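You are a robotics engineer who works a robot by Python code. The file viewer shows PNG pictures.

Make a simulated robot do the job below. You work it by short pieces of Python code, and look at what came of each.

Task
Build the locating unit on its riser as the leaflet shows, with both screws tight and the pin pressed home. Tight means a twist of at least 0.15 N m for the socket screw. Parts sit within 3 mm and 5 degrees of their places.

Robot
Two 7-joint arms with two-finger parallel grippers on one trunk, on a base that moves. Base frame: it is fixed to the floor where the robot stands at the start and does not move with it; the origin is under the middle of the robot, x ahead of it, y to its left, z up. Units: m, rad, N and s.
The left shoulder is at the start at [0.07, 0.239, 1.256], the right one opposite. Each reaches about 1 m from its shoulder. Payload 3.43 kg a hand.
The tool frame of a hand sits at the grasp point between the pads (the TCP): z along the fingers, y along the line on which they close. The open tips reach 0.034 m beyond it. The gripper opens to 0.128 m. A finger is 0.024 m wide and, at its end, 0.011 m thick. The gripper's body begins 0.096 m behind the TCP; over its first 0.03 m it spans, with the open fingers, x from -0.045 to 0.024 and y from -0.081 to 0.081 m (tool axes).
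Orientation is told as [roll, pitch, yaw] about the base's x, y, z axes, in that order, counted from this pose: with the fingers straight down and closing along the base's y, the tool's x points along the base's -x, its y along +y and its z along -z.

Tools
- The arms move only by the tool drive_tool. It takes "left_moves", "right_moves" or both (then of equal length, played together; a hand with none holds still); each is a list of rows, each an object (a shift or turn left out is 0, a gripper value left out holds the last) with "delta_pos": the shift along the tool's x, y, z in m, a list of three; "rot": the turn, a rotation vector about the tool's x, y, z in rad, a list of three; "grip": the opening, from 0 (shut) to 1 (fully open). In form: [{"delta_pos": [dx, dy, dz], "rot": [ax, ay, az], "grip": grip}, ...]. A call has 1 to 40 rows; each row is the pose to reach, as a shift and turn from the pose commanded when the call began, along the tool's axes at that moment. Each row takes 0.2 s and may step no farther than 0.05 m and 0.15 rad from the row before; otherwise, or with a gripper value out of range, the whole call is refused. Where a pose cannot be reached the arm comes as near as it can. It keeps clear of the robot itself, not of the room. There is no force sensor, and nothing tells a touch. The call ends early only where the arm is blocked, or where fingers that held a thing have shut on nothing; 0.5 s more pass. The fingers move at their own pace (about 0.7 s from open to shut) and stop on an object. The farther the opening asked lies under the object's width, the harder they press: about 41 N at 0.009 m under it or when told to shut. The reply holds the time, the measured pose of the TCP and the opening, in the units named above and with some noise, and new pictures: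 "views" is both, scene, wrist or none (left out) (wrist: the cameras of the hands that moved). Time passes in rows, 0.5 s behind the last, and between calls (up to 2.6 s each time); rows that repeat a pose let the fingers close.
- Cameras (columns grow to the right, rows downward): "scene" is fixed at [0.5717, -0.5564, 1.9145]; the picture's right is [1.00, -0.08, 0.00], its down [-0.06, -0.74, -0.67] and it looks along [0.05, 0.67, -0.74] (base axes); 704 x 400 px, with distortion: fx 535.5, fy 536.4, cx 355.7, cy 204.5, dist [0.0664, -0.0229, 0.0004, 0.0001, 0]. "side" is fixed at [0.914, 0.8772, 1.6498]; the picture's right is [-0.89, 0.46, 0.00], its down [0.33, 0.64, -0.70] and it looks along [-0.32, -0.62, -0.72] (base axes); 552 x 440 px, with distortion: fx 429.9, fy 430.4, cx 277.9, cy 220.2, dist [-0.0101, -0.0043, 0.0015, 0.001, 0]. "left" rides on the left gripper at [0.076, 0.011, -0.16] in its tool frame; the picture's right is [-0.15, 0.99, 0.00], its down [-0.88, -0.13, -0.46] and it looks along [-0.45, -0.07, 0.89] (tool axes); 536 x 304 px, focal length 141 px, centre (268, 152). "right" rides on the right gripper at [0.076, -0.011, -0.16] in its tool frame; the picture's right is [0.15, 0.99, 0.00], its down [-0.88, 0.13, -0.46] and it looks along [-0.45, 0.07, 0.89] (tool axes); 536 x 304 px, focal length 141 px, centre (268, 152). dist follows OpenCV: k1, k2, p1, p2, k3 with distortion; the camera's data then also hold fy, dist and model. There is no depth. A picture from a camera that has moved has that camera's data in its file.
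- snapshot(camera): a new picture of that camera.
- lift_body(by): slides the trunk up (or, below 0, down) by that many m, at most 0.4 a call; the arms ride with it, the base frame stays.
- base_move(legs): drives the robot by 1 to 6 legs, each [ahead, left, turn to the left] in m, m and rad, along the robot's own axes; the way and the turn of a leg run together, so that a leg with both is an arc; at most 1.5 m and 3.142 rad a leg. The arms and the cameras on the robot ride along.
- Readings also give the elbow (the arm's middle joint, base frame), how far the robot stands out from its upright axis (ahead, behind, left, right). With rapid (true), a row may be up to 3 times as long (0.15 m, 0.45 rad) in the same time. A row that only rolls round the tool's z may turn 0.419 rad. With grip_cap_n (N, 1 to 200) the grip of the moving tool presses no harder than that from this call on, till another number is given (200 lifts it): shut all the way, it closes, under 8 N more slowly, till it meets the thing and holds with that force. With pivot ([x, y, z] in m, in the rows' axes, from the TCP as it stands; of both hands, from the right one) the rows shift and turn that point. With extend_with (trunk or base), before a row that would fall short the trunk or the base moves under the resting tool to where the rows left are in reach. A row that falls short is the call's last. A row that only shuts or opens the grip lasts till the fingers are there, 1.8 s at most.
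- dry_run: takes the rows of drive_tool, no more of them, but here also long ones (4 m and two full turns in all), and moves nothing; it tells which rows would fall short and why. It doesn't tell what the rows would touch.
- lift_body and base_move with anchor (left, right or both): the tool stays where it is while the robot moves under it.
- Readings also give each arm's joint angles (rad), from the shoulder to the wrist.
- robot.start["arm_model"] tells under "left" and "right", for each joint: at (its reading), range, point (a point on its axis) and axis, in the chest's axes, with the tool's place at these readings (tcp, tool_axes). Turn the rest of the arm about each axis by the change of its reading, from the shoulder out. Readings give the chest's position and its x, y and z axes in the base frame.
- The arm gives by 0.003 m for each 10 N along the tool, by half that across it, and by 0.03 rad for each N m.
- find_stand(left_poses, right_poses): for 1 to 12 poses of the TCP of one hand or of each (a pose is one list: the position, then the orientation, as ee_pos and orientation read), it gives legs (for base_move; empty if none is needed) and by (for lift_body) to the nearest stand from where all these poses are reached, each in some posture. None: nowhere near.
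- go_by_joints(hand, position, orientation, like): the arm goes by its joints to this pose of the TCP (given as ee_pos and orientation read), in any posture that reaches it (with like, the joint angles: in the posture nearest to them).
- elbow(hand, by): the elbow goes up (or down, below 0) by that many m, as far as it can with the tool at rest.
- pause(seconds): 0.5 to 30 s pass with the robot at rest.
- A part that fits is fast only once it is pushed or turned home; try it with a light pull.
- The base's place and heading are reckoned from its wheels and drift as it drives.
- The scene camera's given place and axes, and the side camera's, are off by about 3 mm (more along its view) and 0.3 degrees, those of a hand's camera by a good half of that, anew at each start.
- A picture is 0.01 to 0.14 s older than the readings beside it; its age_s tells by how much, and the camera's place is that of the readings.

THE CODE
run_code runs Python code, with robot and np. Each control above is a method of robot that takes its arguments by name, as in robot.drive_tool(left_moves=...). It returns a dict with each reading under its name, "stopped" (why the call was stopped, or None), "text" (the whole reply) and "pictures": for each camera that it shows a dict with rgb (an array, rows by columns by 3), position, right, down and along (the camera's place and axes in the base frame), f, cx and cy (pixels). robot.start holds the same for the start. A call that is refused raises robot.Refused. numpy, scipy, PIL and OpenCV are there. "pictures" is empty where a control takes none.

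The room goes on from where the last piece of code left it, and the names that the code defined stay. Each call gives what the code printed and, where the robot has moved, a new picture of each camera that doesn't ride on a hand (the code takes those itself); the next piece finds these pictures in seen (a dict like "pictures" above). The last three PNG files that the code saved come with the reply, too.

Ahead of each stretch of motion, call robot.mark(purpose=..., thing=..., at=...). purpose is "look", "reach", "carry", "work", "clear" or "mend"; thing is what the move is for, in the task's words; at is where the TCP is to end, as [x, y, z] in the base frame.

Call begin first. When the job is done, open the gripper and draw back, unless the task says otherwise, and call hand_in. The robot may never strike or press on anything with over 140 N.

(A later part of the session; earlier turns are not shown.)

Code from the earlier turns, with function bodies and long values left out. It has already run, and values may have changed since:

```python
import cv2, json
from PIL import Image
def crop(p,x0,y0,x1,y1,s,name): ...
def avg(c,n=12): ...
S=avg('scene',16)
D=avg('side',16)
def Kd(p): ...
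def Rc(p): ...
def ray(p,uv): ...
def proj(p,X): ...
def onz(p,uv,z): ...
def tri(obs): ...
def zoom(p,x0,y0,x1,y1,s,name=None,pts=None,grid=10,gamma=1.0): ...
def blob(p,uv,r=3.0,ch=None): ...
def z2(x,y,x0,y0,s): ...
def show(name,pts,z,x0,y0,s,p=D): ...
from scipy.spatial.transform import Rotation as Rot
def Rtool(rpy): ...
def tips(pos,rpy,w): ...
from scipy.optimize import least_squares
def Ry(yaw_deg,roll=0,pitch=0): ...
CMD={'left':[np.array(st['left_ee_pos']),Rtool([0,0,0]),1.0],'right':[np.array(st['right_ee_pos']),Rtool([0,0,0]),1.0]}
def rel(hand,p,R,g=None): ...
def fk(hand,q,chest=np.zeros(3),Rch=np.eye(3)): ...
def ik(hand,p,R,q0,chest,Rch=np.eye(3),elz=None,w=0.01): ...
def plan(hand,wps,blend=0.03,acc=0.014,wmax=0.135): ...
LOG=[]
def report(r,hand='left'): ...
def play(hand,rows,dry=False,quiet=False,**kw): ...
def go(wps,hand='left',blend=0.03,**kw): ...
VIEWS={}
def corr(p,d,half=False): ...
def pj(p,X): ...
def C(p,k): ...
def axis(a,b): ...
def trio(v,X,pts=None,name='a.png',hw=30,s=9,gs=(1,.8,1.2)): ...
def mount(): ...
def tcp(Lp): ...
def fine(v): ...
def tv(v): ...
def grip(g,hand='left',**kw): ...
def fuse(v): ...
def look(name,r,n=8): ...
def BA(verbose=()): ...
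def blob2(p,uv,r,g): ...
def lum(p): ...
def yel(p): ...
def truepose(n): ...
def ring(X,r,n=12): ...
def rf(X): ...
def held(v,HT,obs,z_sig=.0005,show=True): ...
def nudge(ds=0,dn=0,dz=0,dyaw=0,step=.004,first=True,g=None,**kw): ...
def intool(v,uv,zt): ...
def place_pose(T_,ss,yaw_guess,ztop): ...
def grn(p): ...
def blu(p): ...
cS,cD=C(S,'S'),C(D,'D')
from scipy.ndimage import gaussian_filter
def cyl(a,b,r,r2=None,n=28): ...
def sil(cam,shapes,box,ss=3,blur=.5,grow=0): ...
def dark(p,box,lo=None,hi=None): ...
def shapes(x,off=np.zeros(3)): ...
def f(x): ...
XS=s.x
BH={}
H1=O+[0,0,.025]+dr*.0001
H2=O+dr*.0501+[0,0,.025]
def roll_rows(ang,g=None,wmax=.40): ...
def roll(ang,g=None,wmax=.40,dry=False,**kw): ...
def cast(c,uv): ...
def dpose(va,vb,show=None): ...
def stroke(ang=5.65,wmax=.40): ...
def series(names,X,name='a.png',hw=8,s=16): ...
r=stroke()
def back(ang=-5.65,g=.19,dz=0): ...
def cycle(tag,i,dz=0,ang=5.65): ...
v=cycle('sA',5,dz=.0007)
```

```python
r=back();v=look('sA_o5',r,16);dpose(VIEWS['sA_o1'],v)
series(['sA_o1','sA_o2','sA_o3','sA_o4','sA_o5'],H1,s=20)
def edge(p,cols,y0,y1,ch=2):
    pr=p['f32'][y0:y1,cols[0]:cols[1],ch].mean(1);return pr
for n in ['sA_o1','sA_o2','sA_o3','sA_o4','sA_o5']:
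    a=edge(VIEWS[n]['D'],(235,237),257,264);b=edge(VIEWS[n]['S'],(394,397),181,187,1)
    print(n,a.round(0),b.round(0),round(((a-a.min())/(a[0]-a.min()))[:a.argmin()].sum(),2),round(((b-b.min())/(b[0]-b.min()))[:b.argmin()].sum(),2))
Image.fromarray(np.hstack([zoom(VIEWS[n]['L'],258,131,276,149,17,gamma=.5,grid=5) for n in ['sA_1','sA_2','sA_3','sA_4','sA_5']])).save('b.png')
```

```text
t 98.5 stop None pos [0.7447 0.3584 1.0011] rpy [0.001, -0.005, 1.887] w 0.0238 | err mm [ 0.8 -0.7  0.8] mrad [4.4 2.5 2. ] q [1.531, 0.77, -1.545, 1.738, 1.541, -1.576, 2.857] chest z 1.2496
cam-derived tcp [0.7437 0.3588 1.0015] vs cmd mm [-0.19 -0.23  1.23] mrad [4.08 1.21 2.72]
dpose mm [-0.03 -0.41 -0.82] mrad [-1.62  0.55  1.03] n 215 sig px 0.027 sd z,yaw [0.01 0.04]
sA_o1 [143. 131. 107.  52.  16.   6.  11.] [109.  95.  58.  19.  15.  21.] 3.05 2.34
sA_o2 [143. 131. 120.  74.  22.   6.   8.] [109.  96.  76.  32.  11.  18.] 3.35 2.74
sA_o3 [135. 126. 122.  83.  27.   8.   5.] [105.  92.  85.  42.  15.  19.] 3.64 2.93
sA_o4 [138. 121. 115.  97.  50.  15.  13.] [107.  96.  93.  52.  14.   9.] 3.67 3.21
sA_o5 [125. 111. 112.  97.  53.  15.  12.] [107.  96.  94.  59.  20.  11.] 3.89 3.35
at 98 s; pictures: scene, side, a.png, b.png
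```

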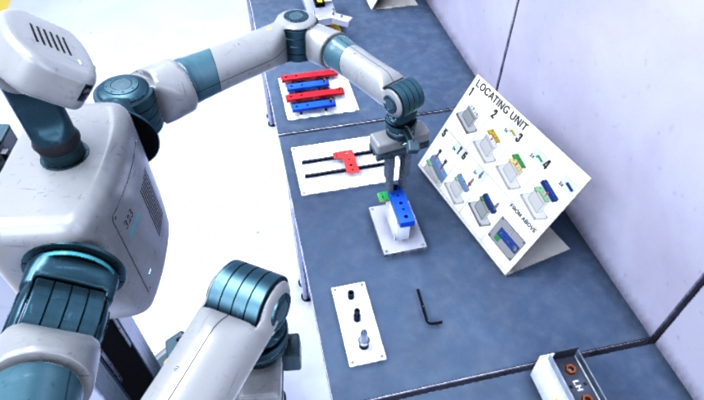

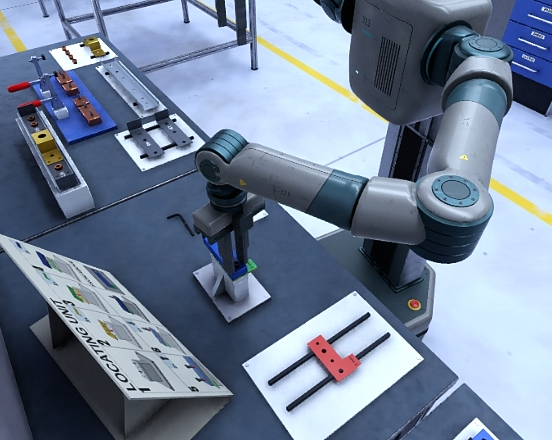

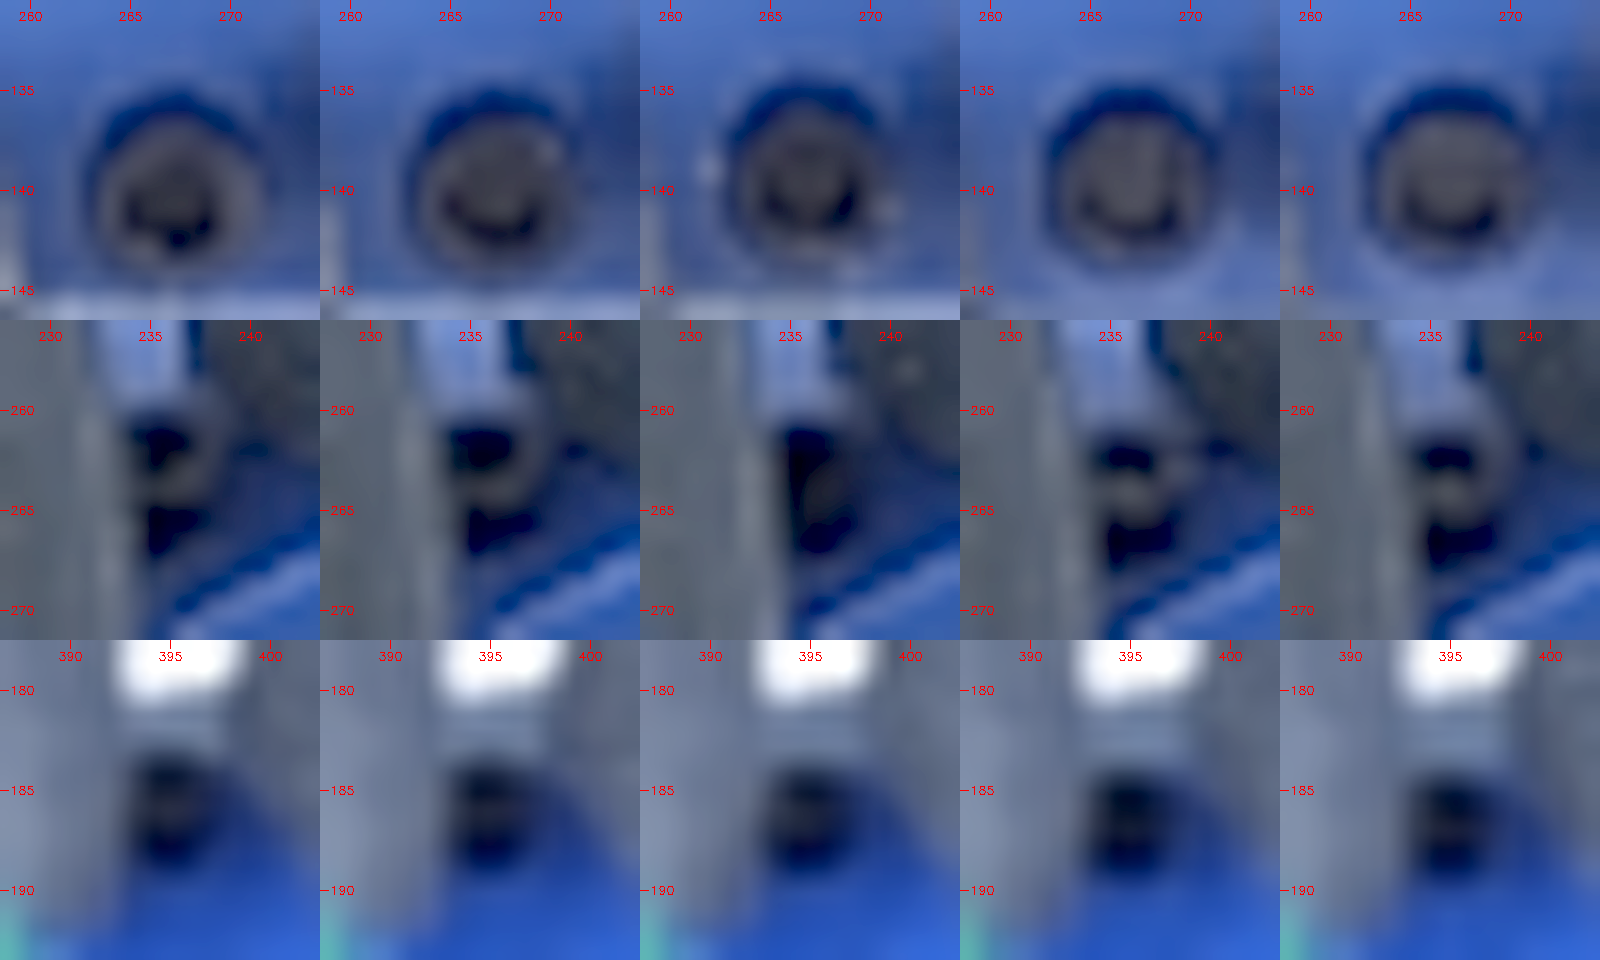

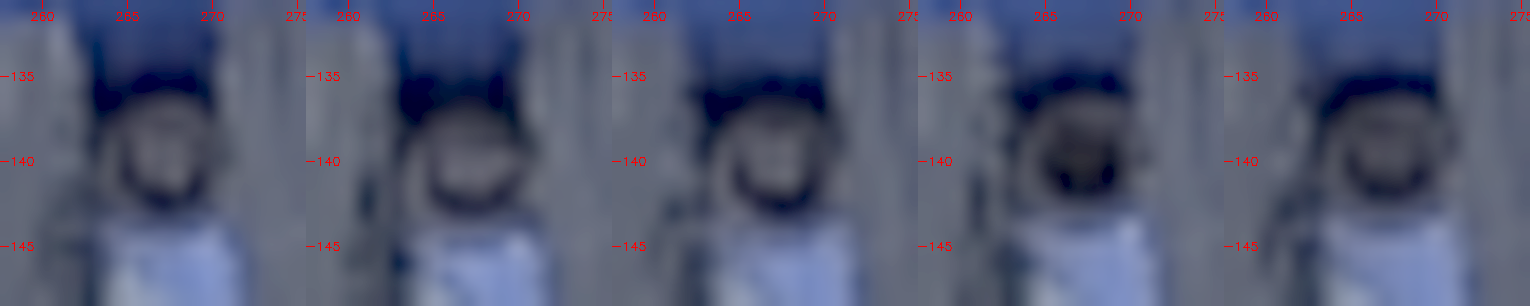

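```python
for n in ['sA_in','sA_o3','sA_o4','sA_o5']:
    v=VIEWS[n];print(n,[ (k,rf(onz(cS,blob2(v['S'],pj(cS,BH[k]),{'1':3.8,'3':3.3}.get(k,2.7),blu(v['S'])),BH[k][2]))[:2].tolist()) for k in '321'])
Image.fromarray(np.vstack([np.hstack([zoom(VIEWS[n]['L'],235,40,305,155,5,gamma=.7) for n in ['sA_o1','sA_o3','sA_o4','sA_o5']]),np.hstack([zoom(VIEWS[n]['D'],220,250,255,290,10,gamma=.6) for n in ['sA_o1','sA_o3','sA_o4','sA_o5']])])).save('a.png')
def slow(ang,step=.025,g=None):
    n=int(np.ceil(abs(ang)/step));rows=([{'grip':g}] if g is not None else [])+[{'rot':[0,0,ang*i/n]} for i in range(1,n+1)]
    r=robot.drive_tool(left_moves=rows)
    p,R,g0=CMD['left'];CMD['left']=[p,R@Rot.from_euler('z',ang).as_matrix(),g0 if g is None else g];LOG.append(('left',list(CMD['left']),r));report(r)
    return r
r=slow(.15,g=0.0);v=look('sA_t1',r,12)
```

```text
sA_in [('3', [50.13, 0.22]), ('2', [70.4, 0.53]), ('1', [94.18, 0.2])]
sA_o3 [('3', [50.18, 0.21]), ('2', [70.43, 0.52]), ('1', [94.19, 0.19])]
sA_o4 [('3', [50.13, 0.21]), ('2', [70.42, 0.52]), ('1', [94.19, 0.19])]
sA_o5 [('3', [50.15, 0.16]), ('2', [70.42, 0.41]), ('1', [94.17, 0.09])]
t 100.5 stop None pos [0.7448 0.3587 1.0011] rpy [0.002, -0.005, 1.739] w 0.0116 | err mm [ 0.9 -0.4  0.8] mrad [4.6 2.8 4. ] q [1.529, 0.77, -1.539, 1.737, 1.541, -1.58, 2.705] chest z 1.2496
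cam-derived tcp [0.7437 0.3572 1.001 ] vs cmd mm [-0.22 -1.85  0.69] mrad [3.64 4.59 2.8 ]
at 101 s; pictures: scene, side, a.png
```

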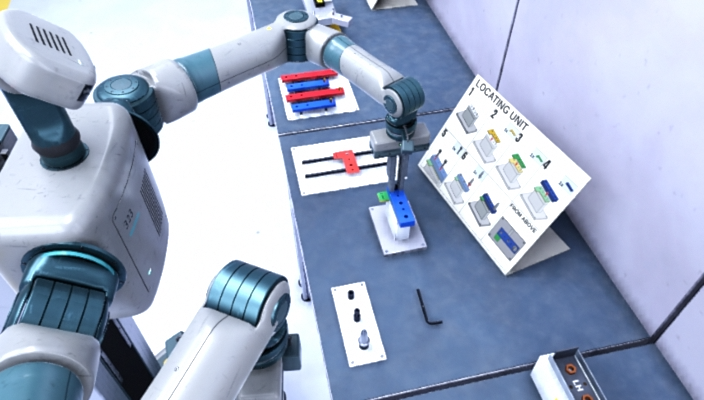

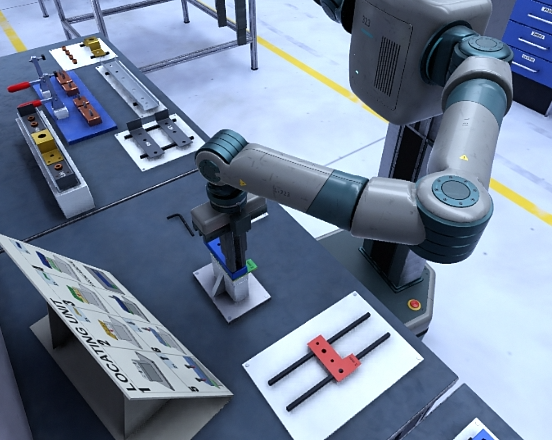

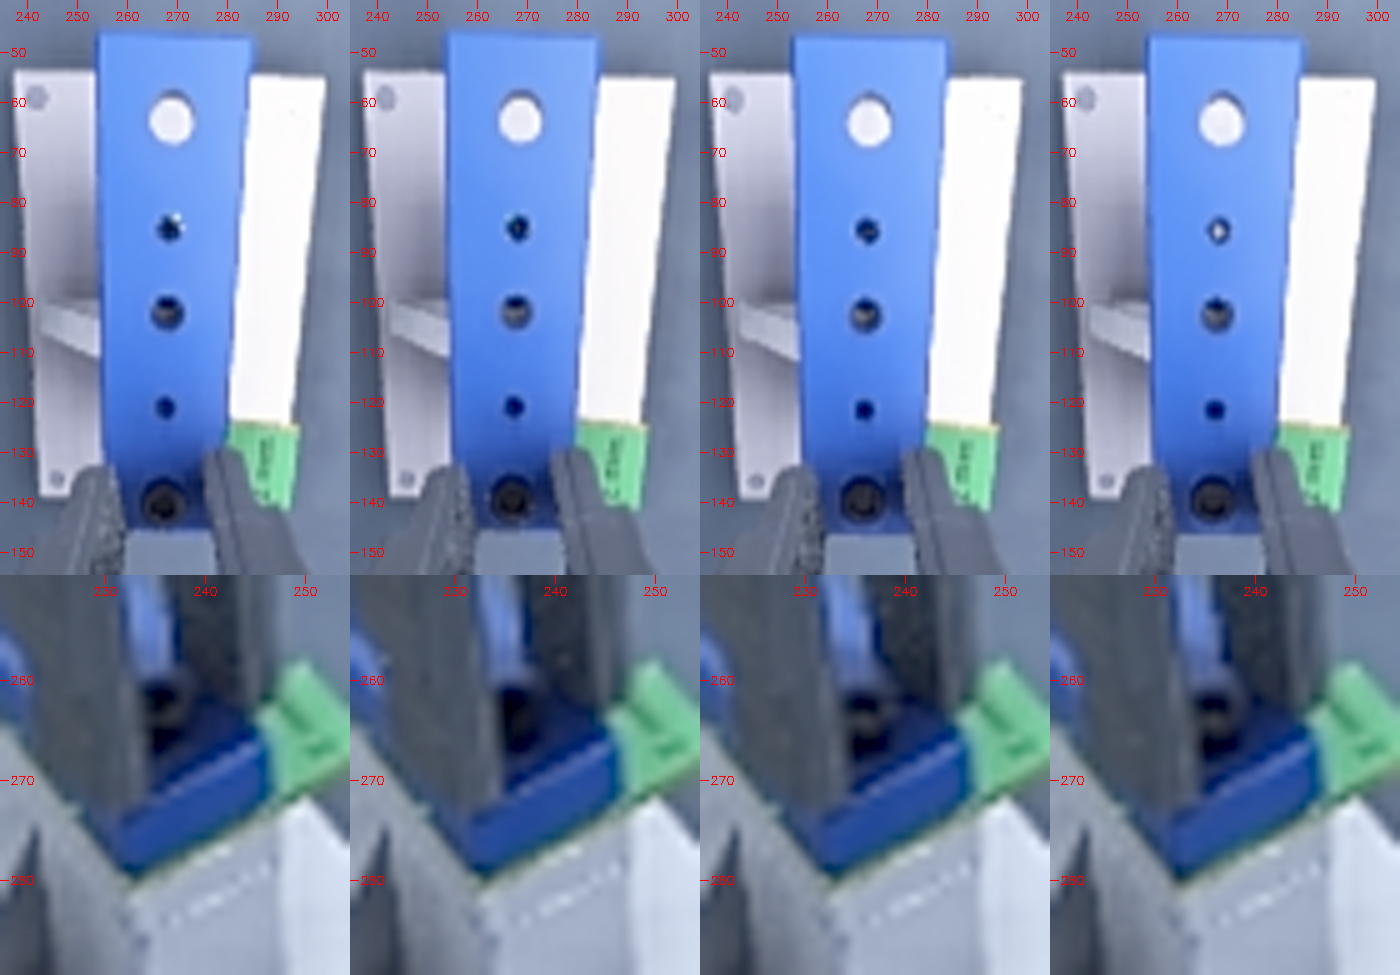

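```python
from scipy.optimize import minimize
def hexfit_setup(v,ztop,hw=6,ss=6,uv0=None):
    c=C(v['L'],'L');p,R=tcp(v['L'])
    u0,w0=(267,139) if uv0 is None else uv0;n=2*(hw+3)+1
    xs=u0-hw-3-.5+(np.arange(n*ss)+.5)/ss;ys=w0-hw-3-.5+(np.arange(n*ss)+.5)/ss;XX,YY=np.meshgrid(xs,ys)
    d=np.stack([(XX-c['cx'])/c['f'],(YY-c['cy'])/c['f'],np.ones_like(XX)],-1)@Rc(c);d=d/-d[...,2:]
    Xw=c['position']+d*(c['position'][2]-ztop)
    im=v['L']['f32'][w0-hw:w0+hw+1,u0-hw:u0+hw+1].astype(float)
    return dict(X=Xw[...,:2]*1e3,d=d[...,:2],im=im,n=n,ss=ss,hw=hw,c0=Xw[n*ss//2,n*ss//2,:2]*1e3,yaw=np.degrees(np.arctan2(-R[1,0],-R[0,0])))
def hexmodel(F,cx,cy,ph,G,ret=False):
    af,dep,rh,hh,s1,am=G;X=F['X']-F['c0']-[cx,cy];d=F['d'];e=.25
    st_=lambda x:np.clip(.5-x/e,0,1)
    N=np.array([[np.cos(a),np.sin(a)] for a in np.radians(ph+60*np.arange(6))])
    h=X@N.T-af/2;ins=st_(h.max(-1));dn=d@N.T
    flo=st_((h+dn*dep).max(-1))*ins;t=np.where(dn>1e-6,-h/np.maximum(dn,1e-6),1e3);wi=t.argmin(-1)
    rr=np.linalg.norm(X,axis=-1);top=st_(rr-rh);tt=np.clip(-(X*d).sum(-1)/(d*d).sum(-1),0,hh);side=st_(np.linalg.norm(X+d*tt[...,None],axis=-1)-rh)*(1-top)
    bg=1-top-side;wall=ins-flo;dm=d.mean((0,1));dm/=np.linalg.norm(dm);cr=(N@np.array([-dm[1],dm[0]]))[wi]
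    B=np.stack([top-ins,flo,wall,wall*cr,side,bg,bg*X[...,0]/6,bg*X[...,1]/6,bg*(rr-7)/3,top*X[...,0]/6,top*X[...,1]/6],-1)
    n,ss=F['n'],F['ss'];B=B.reshape(n*2,ss//2,n*2,ss//2,-1).mean((1,3));B=gaussian_filter(B,(s1*2,s1*2,0),mode='nearest').reshape(n,2,n,2,-1).mean((1,3))
    B=B+am*(B-gaussian_filter(B,(1.1,1.1,0),mode='nearest'));B=B[3:-3,3:-3]
    hw=F['hw'];yy,xx=np.mgrid[-hw:hw+1,-hw:hw+1];m=F.get('m',np.hypot(xx,yy-.3)<4.6)
    A=B[m];Y=F['im'][m];co=np.linalg.lstsq(A,Y,rcond=None)[0];res=(A@co-Y)*[1,1,.5]
    return (B@co,res) if ret else res.ravel()
def hexscan(F,G,step=5):
    out=[];c=np.array(F.get('c',[0,0.]))
    for ph in np.arange(0,60,step):
        s=least_squares(lambda x:hexmodel(F,x[0]-10,x[1]-10,ph,G),c+10,diff_step=.005,max_nfev=6);c=s.x-10;out.append((np.sqrt((s.fun**2).mean()),ph,*c))
    b=min(out);F['c']=np.array(b[2:]);F['ph']=b[1];return np.array(out)
zb=H1[2]
Fs={n:hexfit_setup(VIEWS[n],zb+h*1e-3) for n,h in [('sA_o1',10.3),('sA_o2',9.3),('sA_o3',8.3),('sA_o4',7.3),('sA_o5',7)]}
G=np.array([6,4,5.7,7,.5,.7])
for n,F in Fs.items():
    o=hexscan(F,G);print(n,F['ph'],F['c'].round(2),o[:,0].round(2))
def joint(Fs,G):
    L_=list(Fs.values());x0=np.r_[G,np.concatenate([[F['c'][0]+10,F['c'][1]+10,F['ph']+120] for F in L_])]
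    s=least_squares(lambda x:np.concatenate([hexmodel(F,x[6+3*i]-10,x[7+3*i]-10,x[8+3*i],x[:6]) for i,F in enumerate(L_)]),x0,diff_step=.008,max_nfev=15,x_scale='jac')
    for i,F in enumerate(L_): F['c']=s.x[6+3*i:8+3*i]-10;F['ph']=s.x[8+3*i]%60
    return s.x[:6]
G=joint(Fs,G);print(G.round(2),[round(F['ph'],1) for F in Fs.values()])
for n,F in Fs.items():
    o=hexscan(F,G);print(n,F['ph'],F['c'].round(2),o[:,0].round(2))
def hexshow(Fs,G,name='a.png'):
    im=np.hstack([np.vstack([F['im'],hexmodel(F,*F['c'],F['ph'],G,True)[0]]) for F in Fs.values()])
    Image.fromarray(cv2.resize((255*(np.clip(im,0,255)/255)**.5).astype(np.uint8),None,fx=22,fy=22,interpolation=cv2.INTER_CUBIC)).save(name)
hexshow(Fs,G)
```

```text
sA_o1 55 [ 0.18 -1.47] [5.12 5.11 5.12 5.14 5.14 5.14 5.14 5.14 5.13 5.12 5.11 5.09]
sA_o2 50 [-0.12 -1.54] [4.07 4.05 4.05 4.06 4.06 4.06 4.05 4.05 4.05 4.05 4.04 4.05]
sA_o3 20 [-0.67  0.51] [3.14 3.11 3.09 3.08 3.08 3.09 3.12 3.12 3.14 3.16 3.15 3.15]
sA_o4 30 [ 0.1  -1.15] [3.44 3.44 3.44 3.44 3.44 3.41 3.4  3.4  3.4  3.41 3.42 3.44]
sA_o5 20 [-0.5   1.87] [3.54 2.89 2.9  2.88 2.86 2.87 2.87 2.87 2.87 2.87 2.86 2.86]
[7.16 0.25 5.7  2.37 0.78 1.61] [np.float64(27.9), np.float64(52.6), np.float64(53.4), np.float64(34.1), np.float64(12.8)]
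sA_o1 40 [ 0.06 -2.03] [4.99 4.99 4.99 4.99 4.98 4.98 4.97 4.97 4.91 4.93 4.94 4.95]
sA_o2 25 [-0.16 -2.09] [3.8  3.8  3.78 3.8  3.79 3.78 3.8  3.79 3.8  3.79 3.78 3.79]
sA_o3 55 [-0.2   0.37] [2.82 2.88 2.84 2.88 2.89 2.85 2.87 2.91 2.78 2.82 2.74 2.73]
sA_o4 25 [ 0.21 -1.8 ] [3.31 3.31 3.3  3.28 3.28 3.27 3.29 3.29 3.29 3.31 3.31 3.31]
sA_o5 5 [-0.33  1.25] [1.97 1.92 1.96 1.97 2.06 2.14 2.19 2.26 2.53 2.37 2.1  2.05]
at 101 s; pictures: a.png
```

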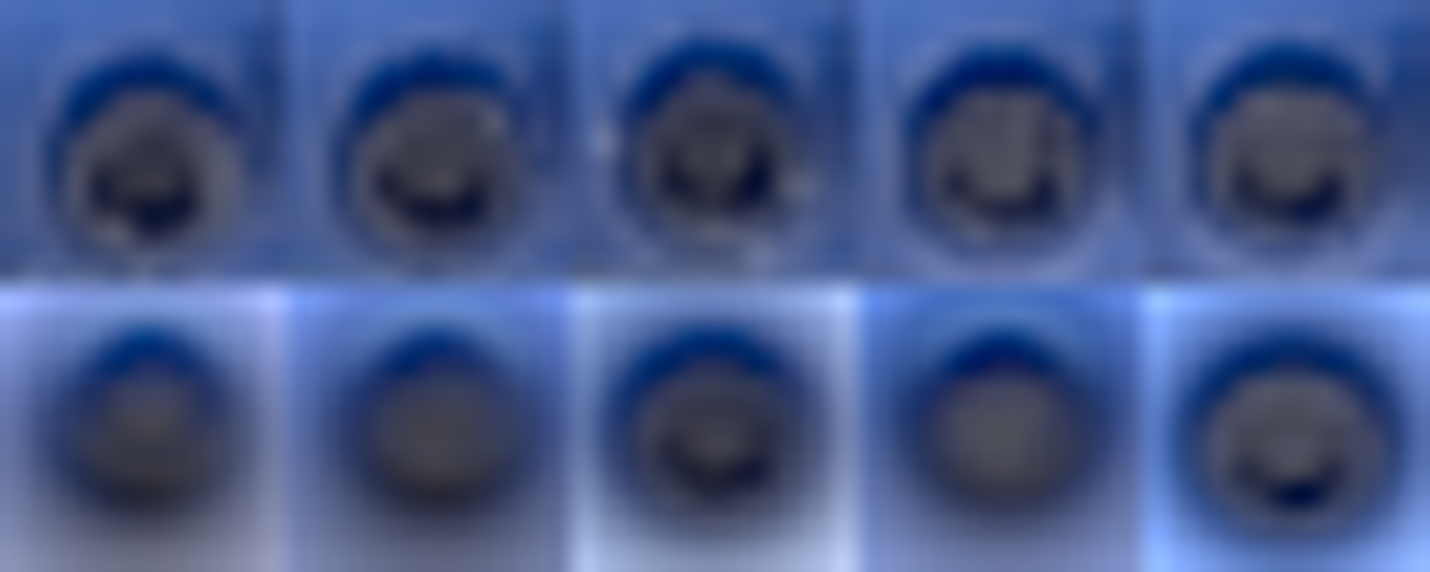

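```python
def mk(n,h,uv,rad=4.3):
    v=VIEWS[n];u0=(int(round(uv[0])),int(round(uv[1])));F=hexfit_setup(v,zb+h*1e-3,uv0=u0)
    F['c']=onz(C(v['L'],'L'),uv,zb+h*1e-3)[:2]*1e3-F['c0'];yy,xx=np.mgrid[-6:7,-6:7];F['m']=np.hypot(xx+u0[0]-uv[0],yy+u0[1]-uv[1])<rad;return F
Fs={n:mk(n,h,uv,5.6) for n,h,uv in [('sA_o1',10.3,(267.3,140.7)),('sA_o2',9.3,(267.1,140.2)),('sA_o3',8.3,(266.7,139.8)),('sA_o4',7.3,(267,139.9)),('sA_o5',7,(266.9,139.9))]}
G=np.array([6.5,4,5.5,7,.5,.9])
for n,F in Fs.items(): hexscan(F,G)
G=joint(Fs,G);print(G.round(2),[round(F['ph'],1) for F in Fs.values()])
for n,F in Fs.items():
    o=hexscan(F,G);print(n,F['ph'],F['c'].round(2),o[:,0].round(2))
hexshow(Fs,G)
```

```text
[7.47 4.3  6.45 4.5  0.7  2.74] [np.float64(7.6), np.float64(51.7), np.float64(22.5), np.float64(58.9), np.float64(6.0)]
sA_o1 5 [-0.24 -0.43] [4.08 4.04 4.05 4.1  4.16 4.22 4.24 4.25 4.24 4.22 4.18 4.13]
sA_o2 55 [-0.91  0.34] [2.66 2.7  2.73 2.78 2.8  2.8  2.79 2.74 2.71 2.68 2.65 2.65]
sA_o3 0 [ 0.03 -0.22] [4.31 4.33 4.33 4.34 4.32 4.32 4.32 4.33 4.34 4.35 4.33 4.32]
sA_o4 5 [-0.18  0.01] [3.45 3.44 3.47 3.51 3.55 3.58 3.61 3.61 3.59 3.56 3.51 3.47]
sA_o5 5 [-0.27 -0.01] [3.48 3.48 3.49 3.51 3.54 3.58 3.61 3.62 3.6  3.58 3.54 3.51]
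at 101 s; pictures: a.png
```

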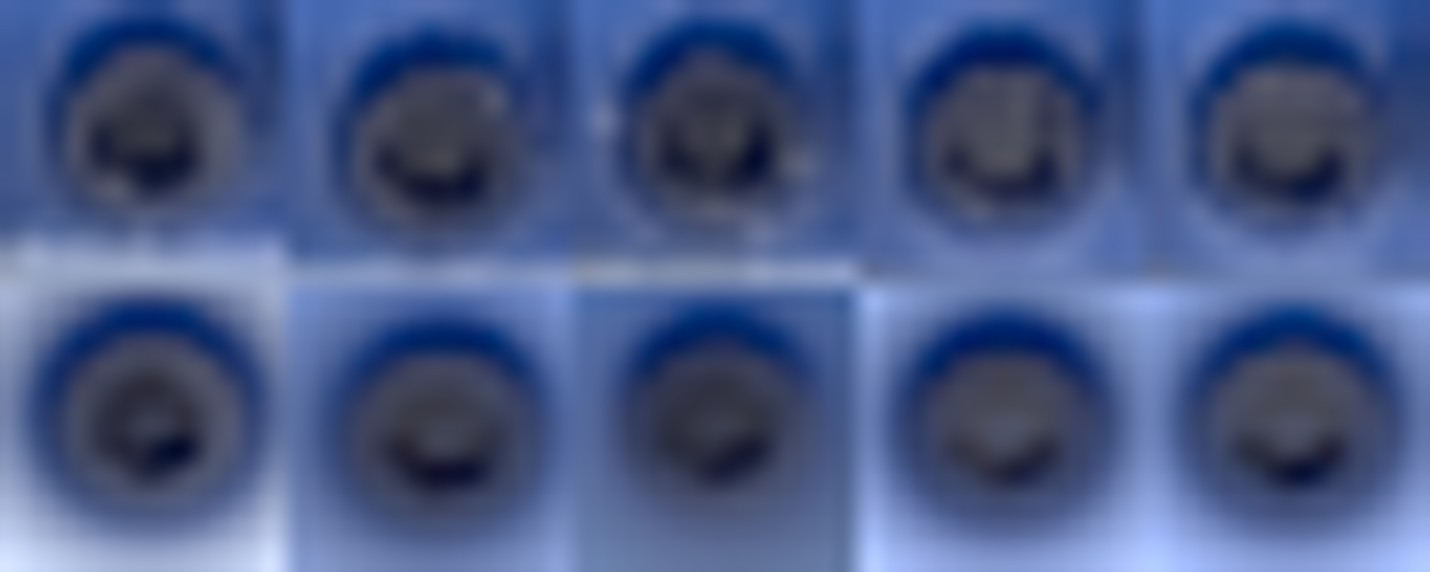

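```python
p,R,_=CMD['left'];PA=p.copy()
r=play('left',[(p+[0,0,z*1e-3],R,0.0) for z in (3,6,8.5,10)])
v=look('sA_pull',r);dpose(VIEWS['sA_t1'],v)
trio(v,H1,None,hw=22,s=12,gs=(.6,.6,.8))
```

```text
t 101.8 stop None pos [0.7441 0.3594 1.0023] rpy [0.002, -0.002, 1.739] w 0.0112 | err mm [ 0.2  0.3 -8. ] mrad [1.6 2.3 4. ] q [1.532, 0.773, -1.536, 1.745, 1.543, -1.583, 2.714] chest z 1.2487
cam-derived tcp [0.7442 0.3578 1.0029] vs cmd mm [ 0.29 -1.32 -7.39] mrad [1.38 1.93 4.37]
dpose mm [-0.13  0.17  2.57] mrad [-1.32 -1.7   1.53] n 211 sig px 0.056 sd z,yaw [0.06 0.09]
at 102 s; pictures: scene, side, a.png
```

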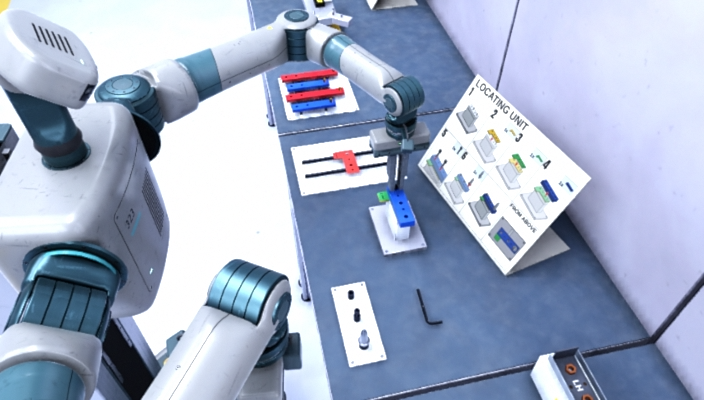

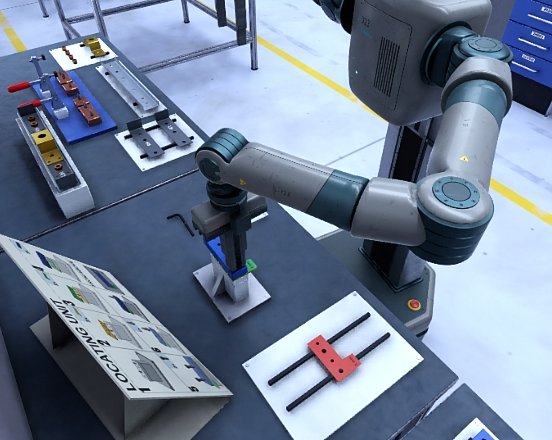

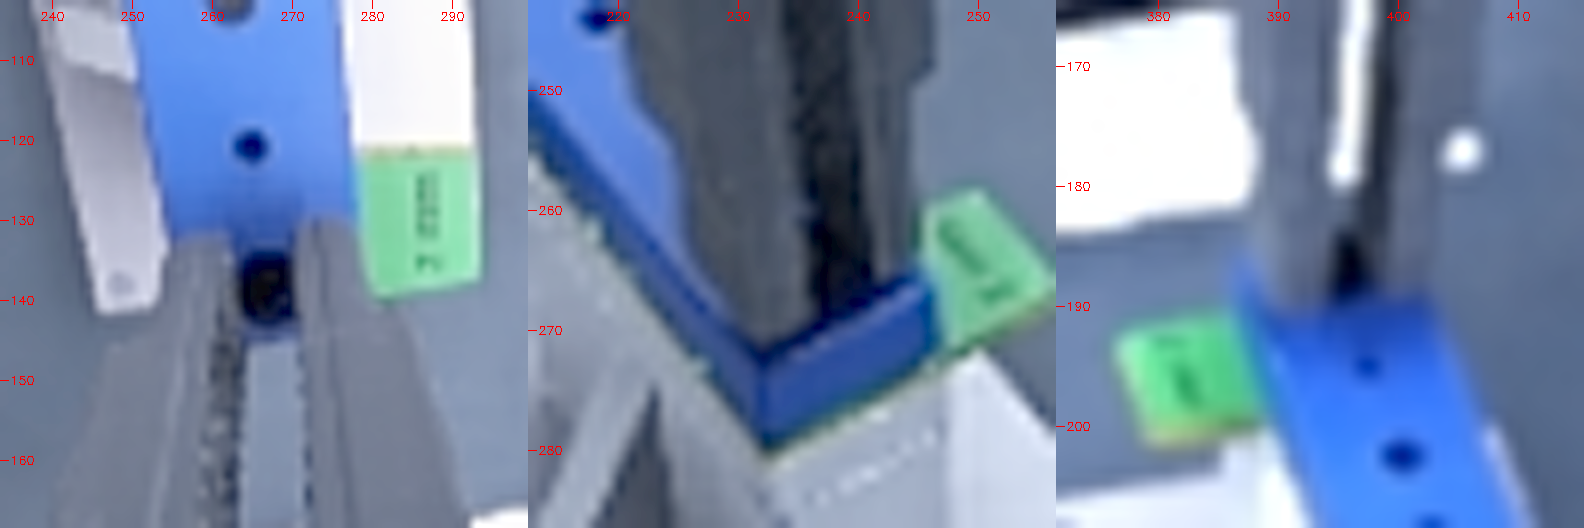

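```python
series(['sA_o5','sA_t1','sA_pull'],H1,s=20,hw=9)
for n in ['sA_o5','sA_t1','sA_pull']:
    v=VIEWS[n];print(n,[ (k,rf(onz(cS,blob2(v['S'],pj(cS,BH[k]),{'1':3.8,'3':3.3}.get(k,2.7),blu(v['S'])),BH[k][2]))[:2].tolist()) for k in '321'])
    print(' S',edge(v['S'],(395,397),179,192,1).round(0));print(' L',edge(v['L'],(266,269),131,147,2).round(0))
```

```text
sA_o5 [('3', [50.15, 0.16]), ('2', [70.42, 0.41]), ('1', [94.17, 0.09])]
 S [255. 178. 102.  96.  95.  58.  17.   7.  14.   7.  14.  38.  52.]
 L [144. 136. 131. 112.  62.  35.  42.  39.  32.  31.  23.  18.  47.  79.
 126. 131.]
sA_t1 [('3', [50.16, 0.15]), ('2', [70.44, 0.42]), ('1', [94.17, 0.09])]
 S [243. 155.  93.  83.  71.  39.  18.  13.  10.   6.  11.  32.  48.]
 L [120. 110. 105.  85.  45.  24.  12.   6.   2.   1.   4.  10.  23.  52.
  91. 108.]
sA_pull [('3', [50.14, 0.16]), ('2', [70.42, 0.41]), ('1', [94.18, 0.09])]
 S [235. 148.  90.  80.  70.  41.  20.  13.  10.   7.  16.  36.  51.]
 L [131. 122. 112.  62.  28.  12.   8.   4.   6.  10.  15.  25.  44.  82.
  93. 132.]
at 102 s; pictures: a.png
```

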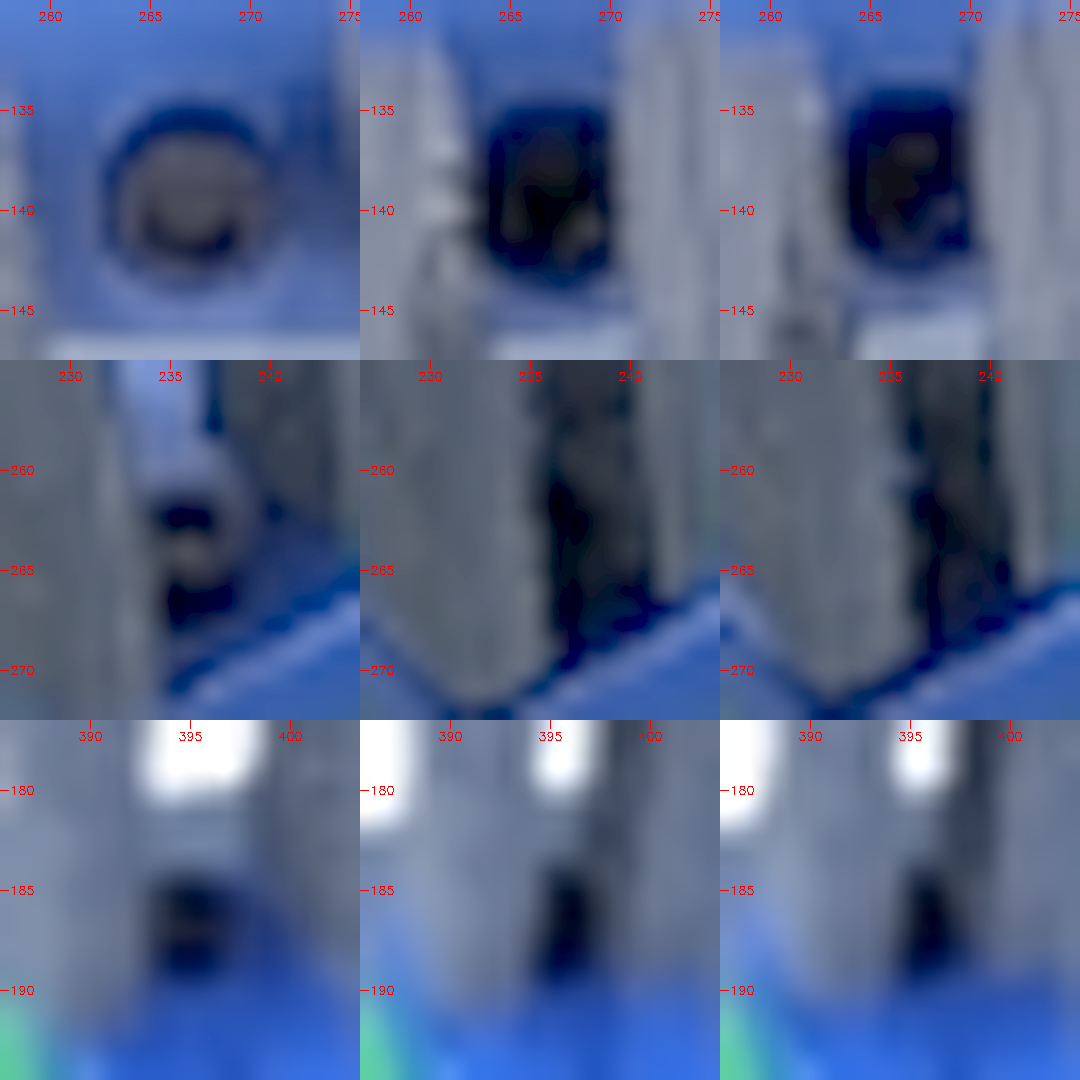

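```python
def fitscrew(c0,boxD,boxS):
    data=[(cD,dark(D,boxD),boxD),(cS,dark(S,boxS),boxS)]
    def f(y):
        x=XS.copy();x[:3]=y[:3];x[8:10]=y[3:5]
        return np.r_[np.concatenate([(sil(c,shapes(x),b,grow=x[12]*(i==1))-d).ravel() for i,(c,d,b) in enumerate(data)]),y[3:5]*100]
    s=least_squares(f,np.r_[c0,0,0],x_scale=.001);return s.x
XB=fitscrew([.6261,.0674,.891],(230,186,242,204),(350,305,363,324));print((XB*1e3).round(2))
p,R,_=CMD['left']
robot.mark(purpose='clear',thing='first socket screw',at=(PA+[0,0,.04]).tolist())
r=play('left',[(PA+[0,0,.004],R,0.0),(PA+[0,0,.004],R,0.21)],quiet=True)
g=np.array([XB[0]+.0002,XB[1]+.0005,0.9178])
robot.mark(purpose='reach',thing='second socket screw',at=g.tolist())
r=go([(PA+[0,0,.04],None,None,.02),(g*.6+PA*.4+[0,0,.075],66,None,.04),(g+[0,0,.04],50,None,.035),(g,50,None,.012)],blend=.025)
v=look('sB_at',r);p,R=tcp(v['L'])
trio(v,XB[:3],np.vstack([tv(v),ring(p+R@[0,0,.027],.0065)]),hw=16,s=16,gs=(.6,.6,.8))
zoom(v['L'],140,40,400,220,5,'b.png',grid=20,gamma=.7)
```

```text
[6.2646e+02 6.7610e+01 8.9133e+02 2.6000e-01 3.8000e-01]
t 106.5 stop None pos [0.6251 0.0687 0.9173] rpy [0.005, -0.001, 0.877] w 0.0269 | err mm [-1.6  0.6 -0.5] mrad [4.  3.2 4.3] q [1.421, 0.223, -1.649, 1.843, 1.4, -1.506, 2.51] chest z 1.2509
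cam-derived tcp [0.626  0.0669 0.9174] vs cmd mm [-0.7  -1.19 -0.44] mrad [5.27 3.78 2.71]
at 107 s; pictures: scene, side, a.png, b.png
```

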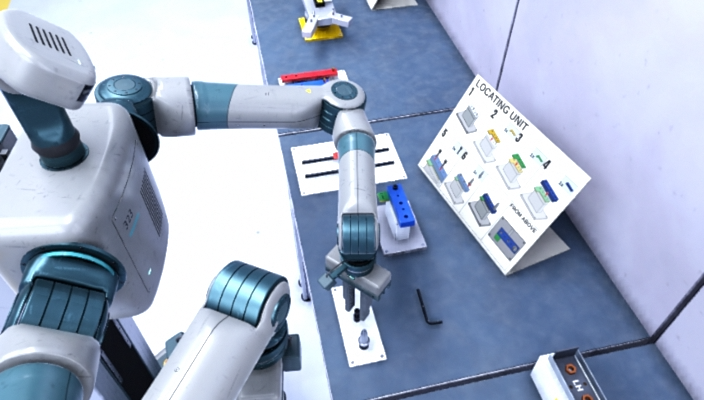

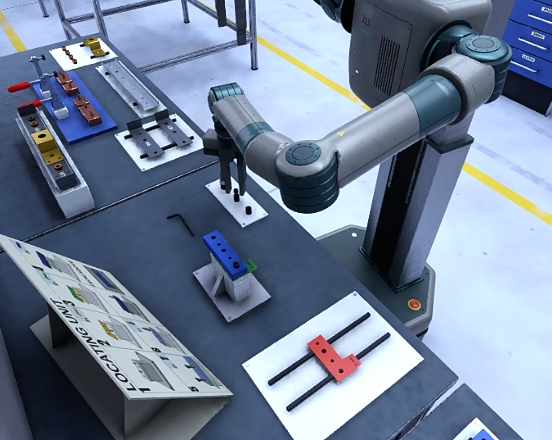

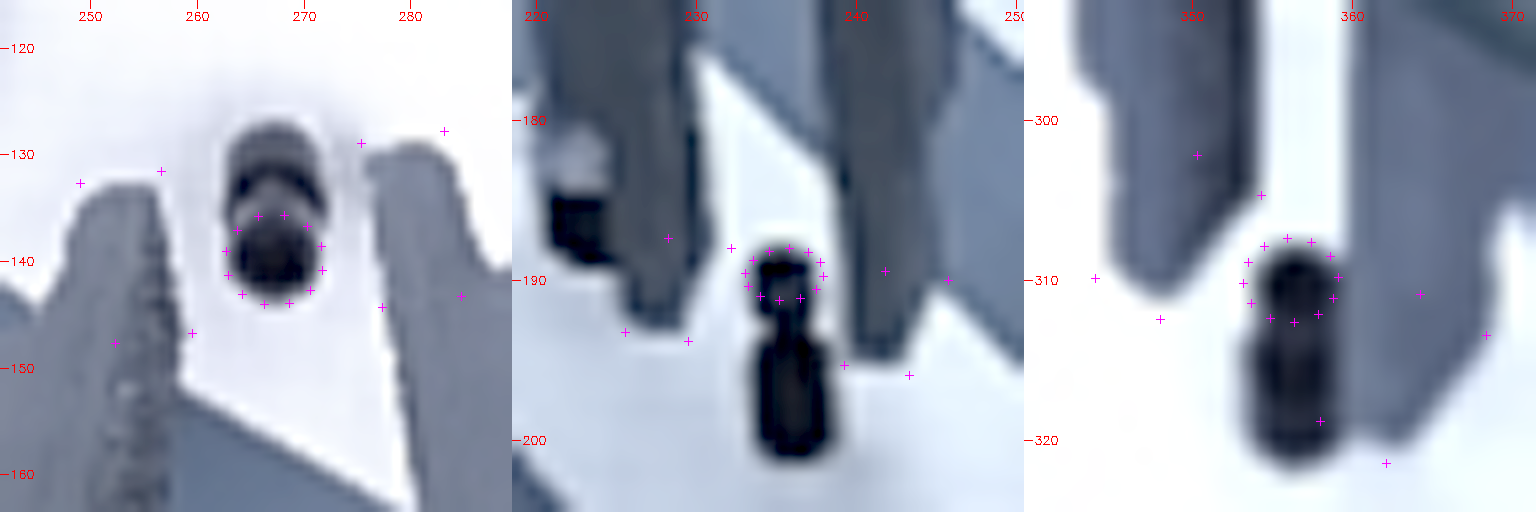

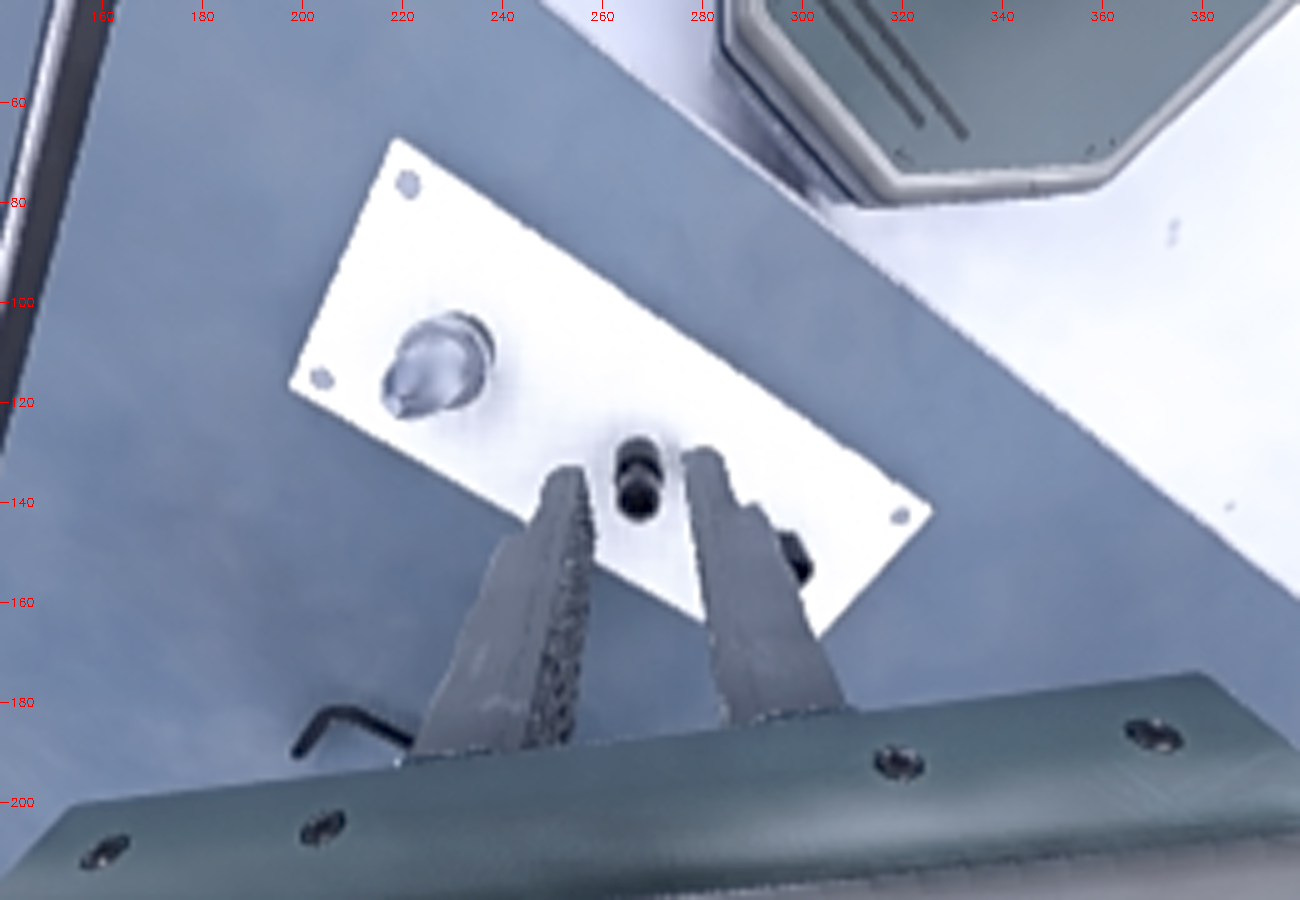

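```python
r=grip(0.0)
assert 0.007<r['left_grip_width']<0.016
p,R,_=CMD['left']
tgt=H2+[-.0001,0,.069]
robot.mark(purpose='carry',thing='second socket screw',at=[H2[0],H2[1],1.004])
m1=p+[0,0,.05];m2=p*.55+tgt*.45;m2[2]=1.05
rows=plan('left',[(m1,None,None,.018),(m2,76,None,.04),(tgt+[0,0,.024],104,None,.035),(tgt,104,None,.01)],blend=.02)
r=play('left',rows)
v=look('sB_hov',r);p,R=tcp(v['L'])
trio(v,p+R@[0,0,.05],np.array([p+R@[0,0,.027],p+R@[0,0,.062],H2]),hw=16,s=16,gs=(.6,.6,.8))
```

```text
t 107.1 stop None pos [0.6253 0.0689 0.9172] rpy [0.006, 0.0, 0.876] w 0.0119 | err mm [-1.4  0.8 -0.6] mrad [3.8 4.6 3.3] q [1.421, 0.223, -1.649, 1.843, 1.4, -1.506, 2.508] chest z 1.2509
t 110.5 stop None pos [0.7515 0.31   1.0339] rpy [0.0, 0.0, 1.816] w 0.0118 | err mm [0.3 0.2 0.1] mrad [0.  0.  0.9] q [1.587, 0.67, -1.524, 1.709, 1.587, -1.623, 2.857] chest z 1.2459
cam-derived tcp [0.7516 0.3078 1.0343] vs cmd mm [ 0.46 -2.03  0.51] mrad [ 0.1  -1.94  0.08]
at 110 s; pictures: scene, side, a.png
```

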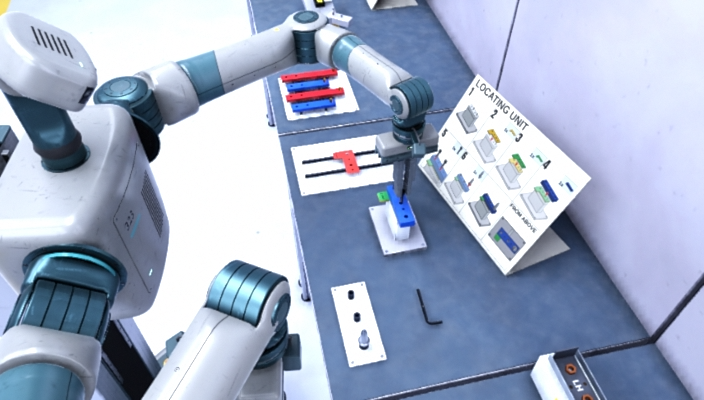

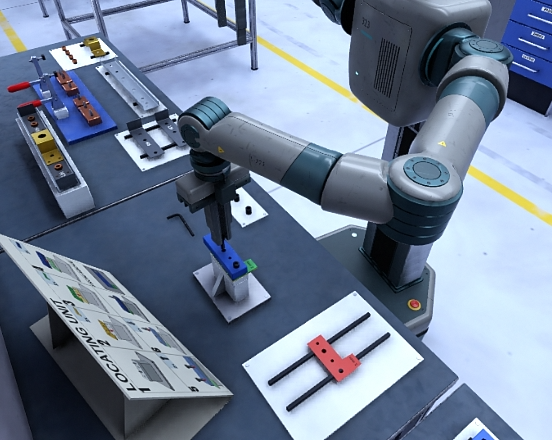

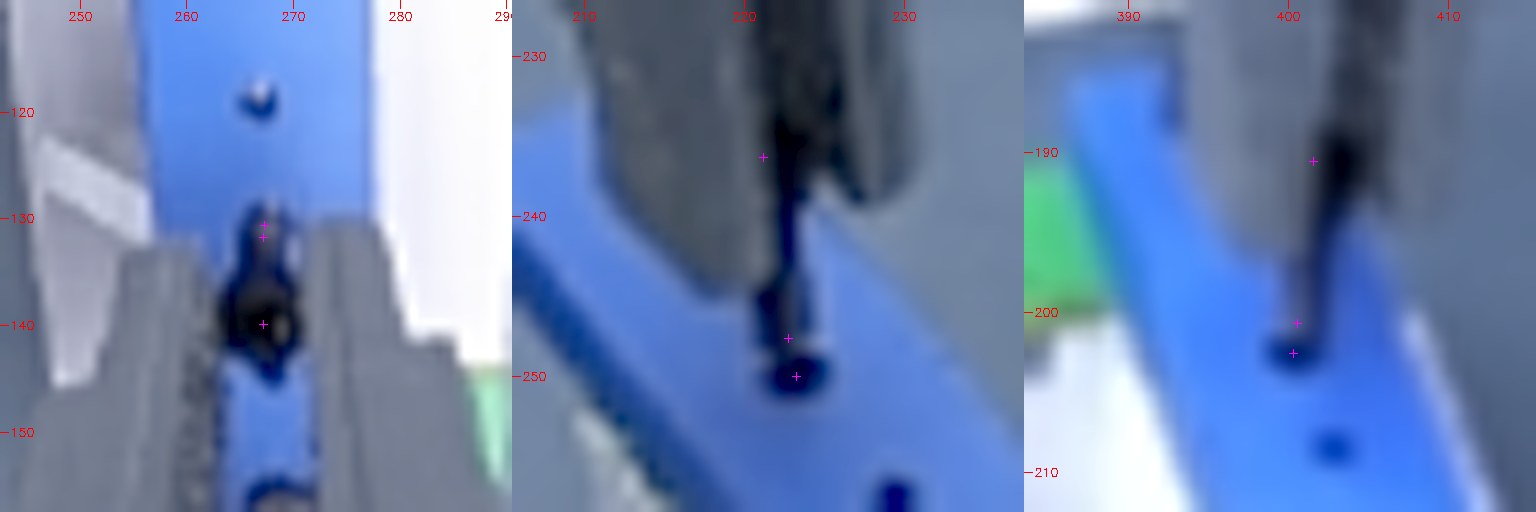

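```python
p,R,_=CMD['left'];q=p+[-.0006,.0002,0];q2=H2+[-.0002,0,0]
zs=(1.031,1.0275,1.0245,1.020,1.015,1.010,1.006,1.003,1.001)
r=play('left',[(np.r_[(q if z>1.018 else q2)[:2],z],R,0.0) for z in zs])
v=look('sB_in',r)
assert r['left_ee_pos'][2]<1.006
robot.mark(purpose='work',thing='second socket screw',at=[H2[0],H2[1],1.000])
r=roll(5.65);v=look('sB_1',r)
trio(v,H2,None,hw=20,s=13,gs=(.6,.6,.8))
```

```text
t 112.5 stop None pos [0.751  0.3103 1.0036] rpy [-0.002, -0.002, 1.816] w 0.0118 | err mm [-0.1  0.5  2.6] mrad [ 2.4 -1.5  0.9] q [1.55, 0.672, -1.557, 1.71, 1.55, -1.573, 2.855] chest z 1.2472
cam-derived tcp [0.7509 0.3089 1.0032] vs cmd mm [-0.17 -0.87  2.21] mrad [ 3.06 -2.82  2.24]
t 116.2 stop None pos [0.7518 0.3093 1.0031] rpy [-0.003, -0.005, 2.456] w 0.0118 | err mm [ 0.7 -0.5  2.1] mrad [5.5 1.9 7.7] q [1.564, 0.67, -1.581, 1.707, 1.56, -1.56, -2.789] chest z 1.2469
cam-derived tcp [0.7512 0.3092 1.0031] vs cmd mm [ 0.16 -0.6   2.14] mrad [4.62 1.43 7.45]
at 116 s; pictures: scene, side, a.png
```

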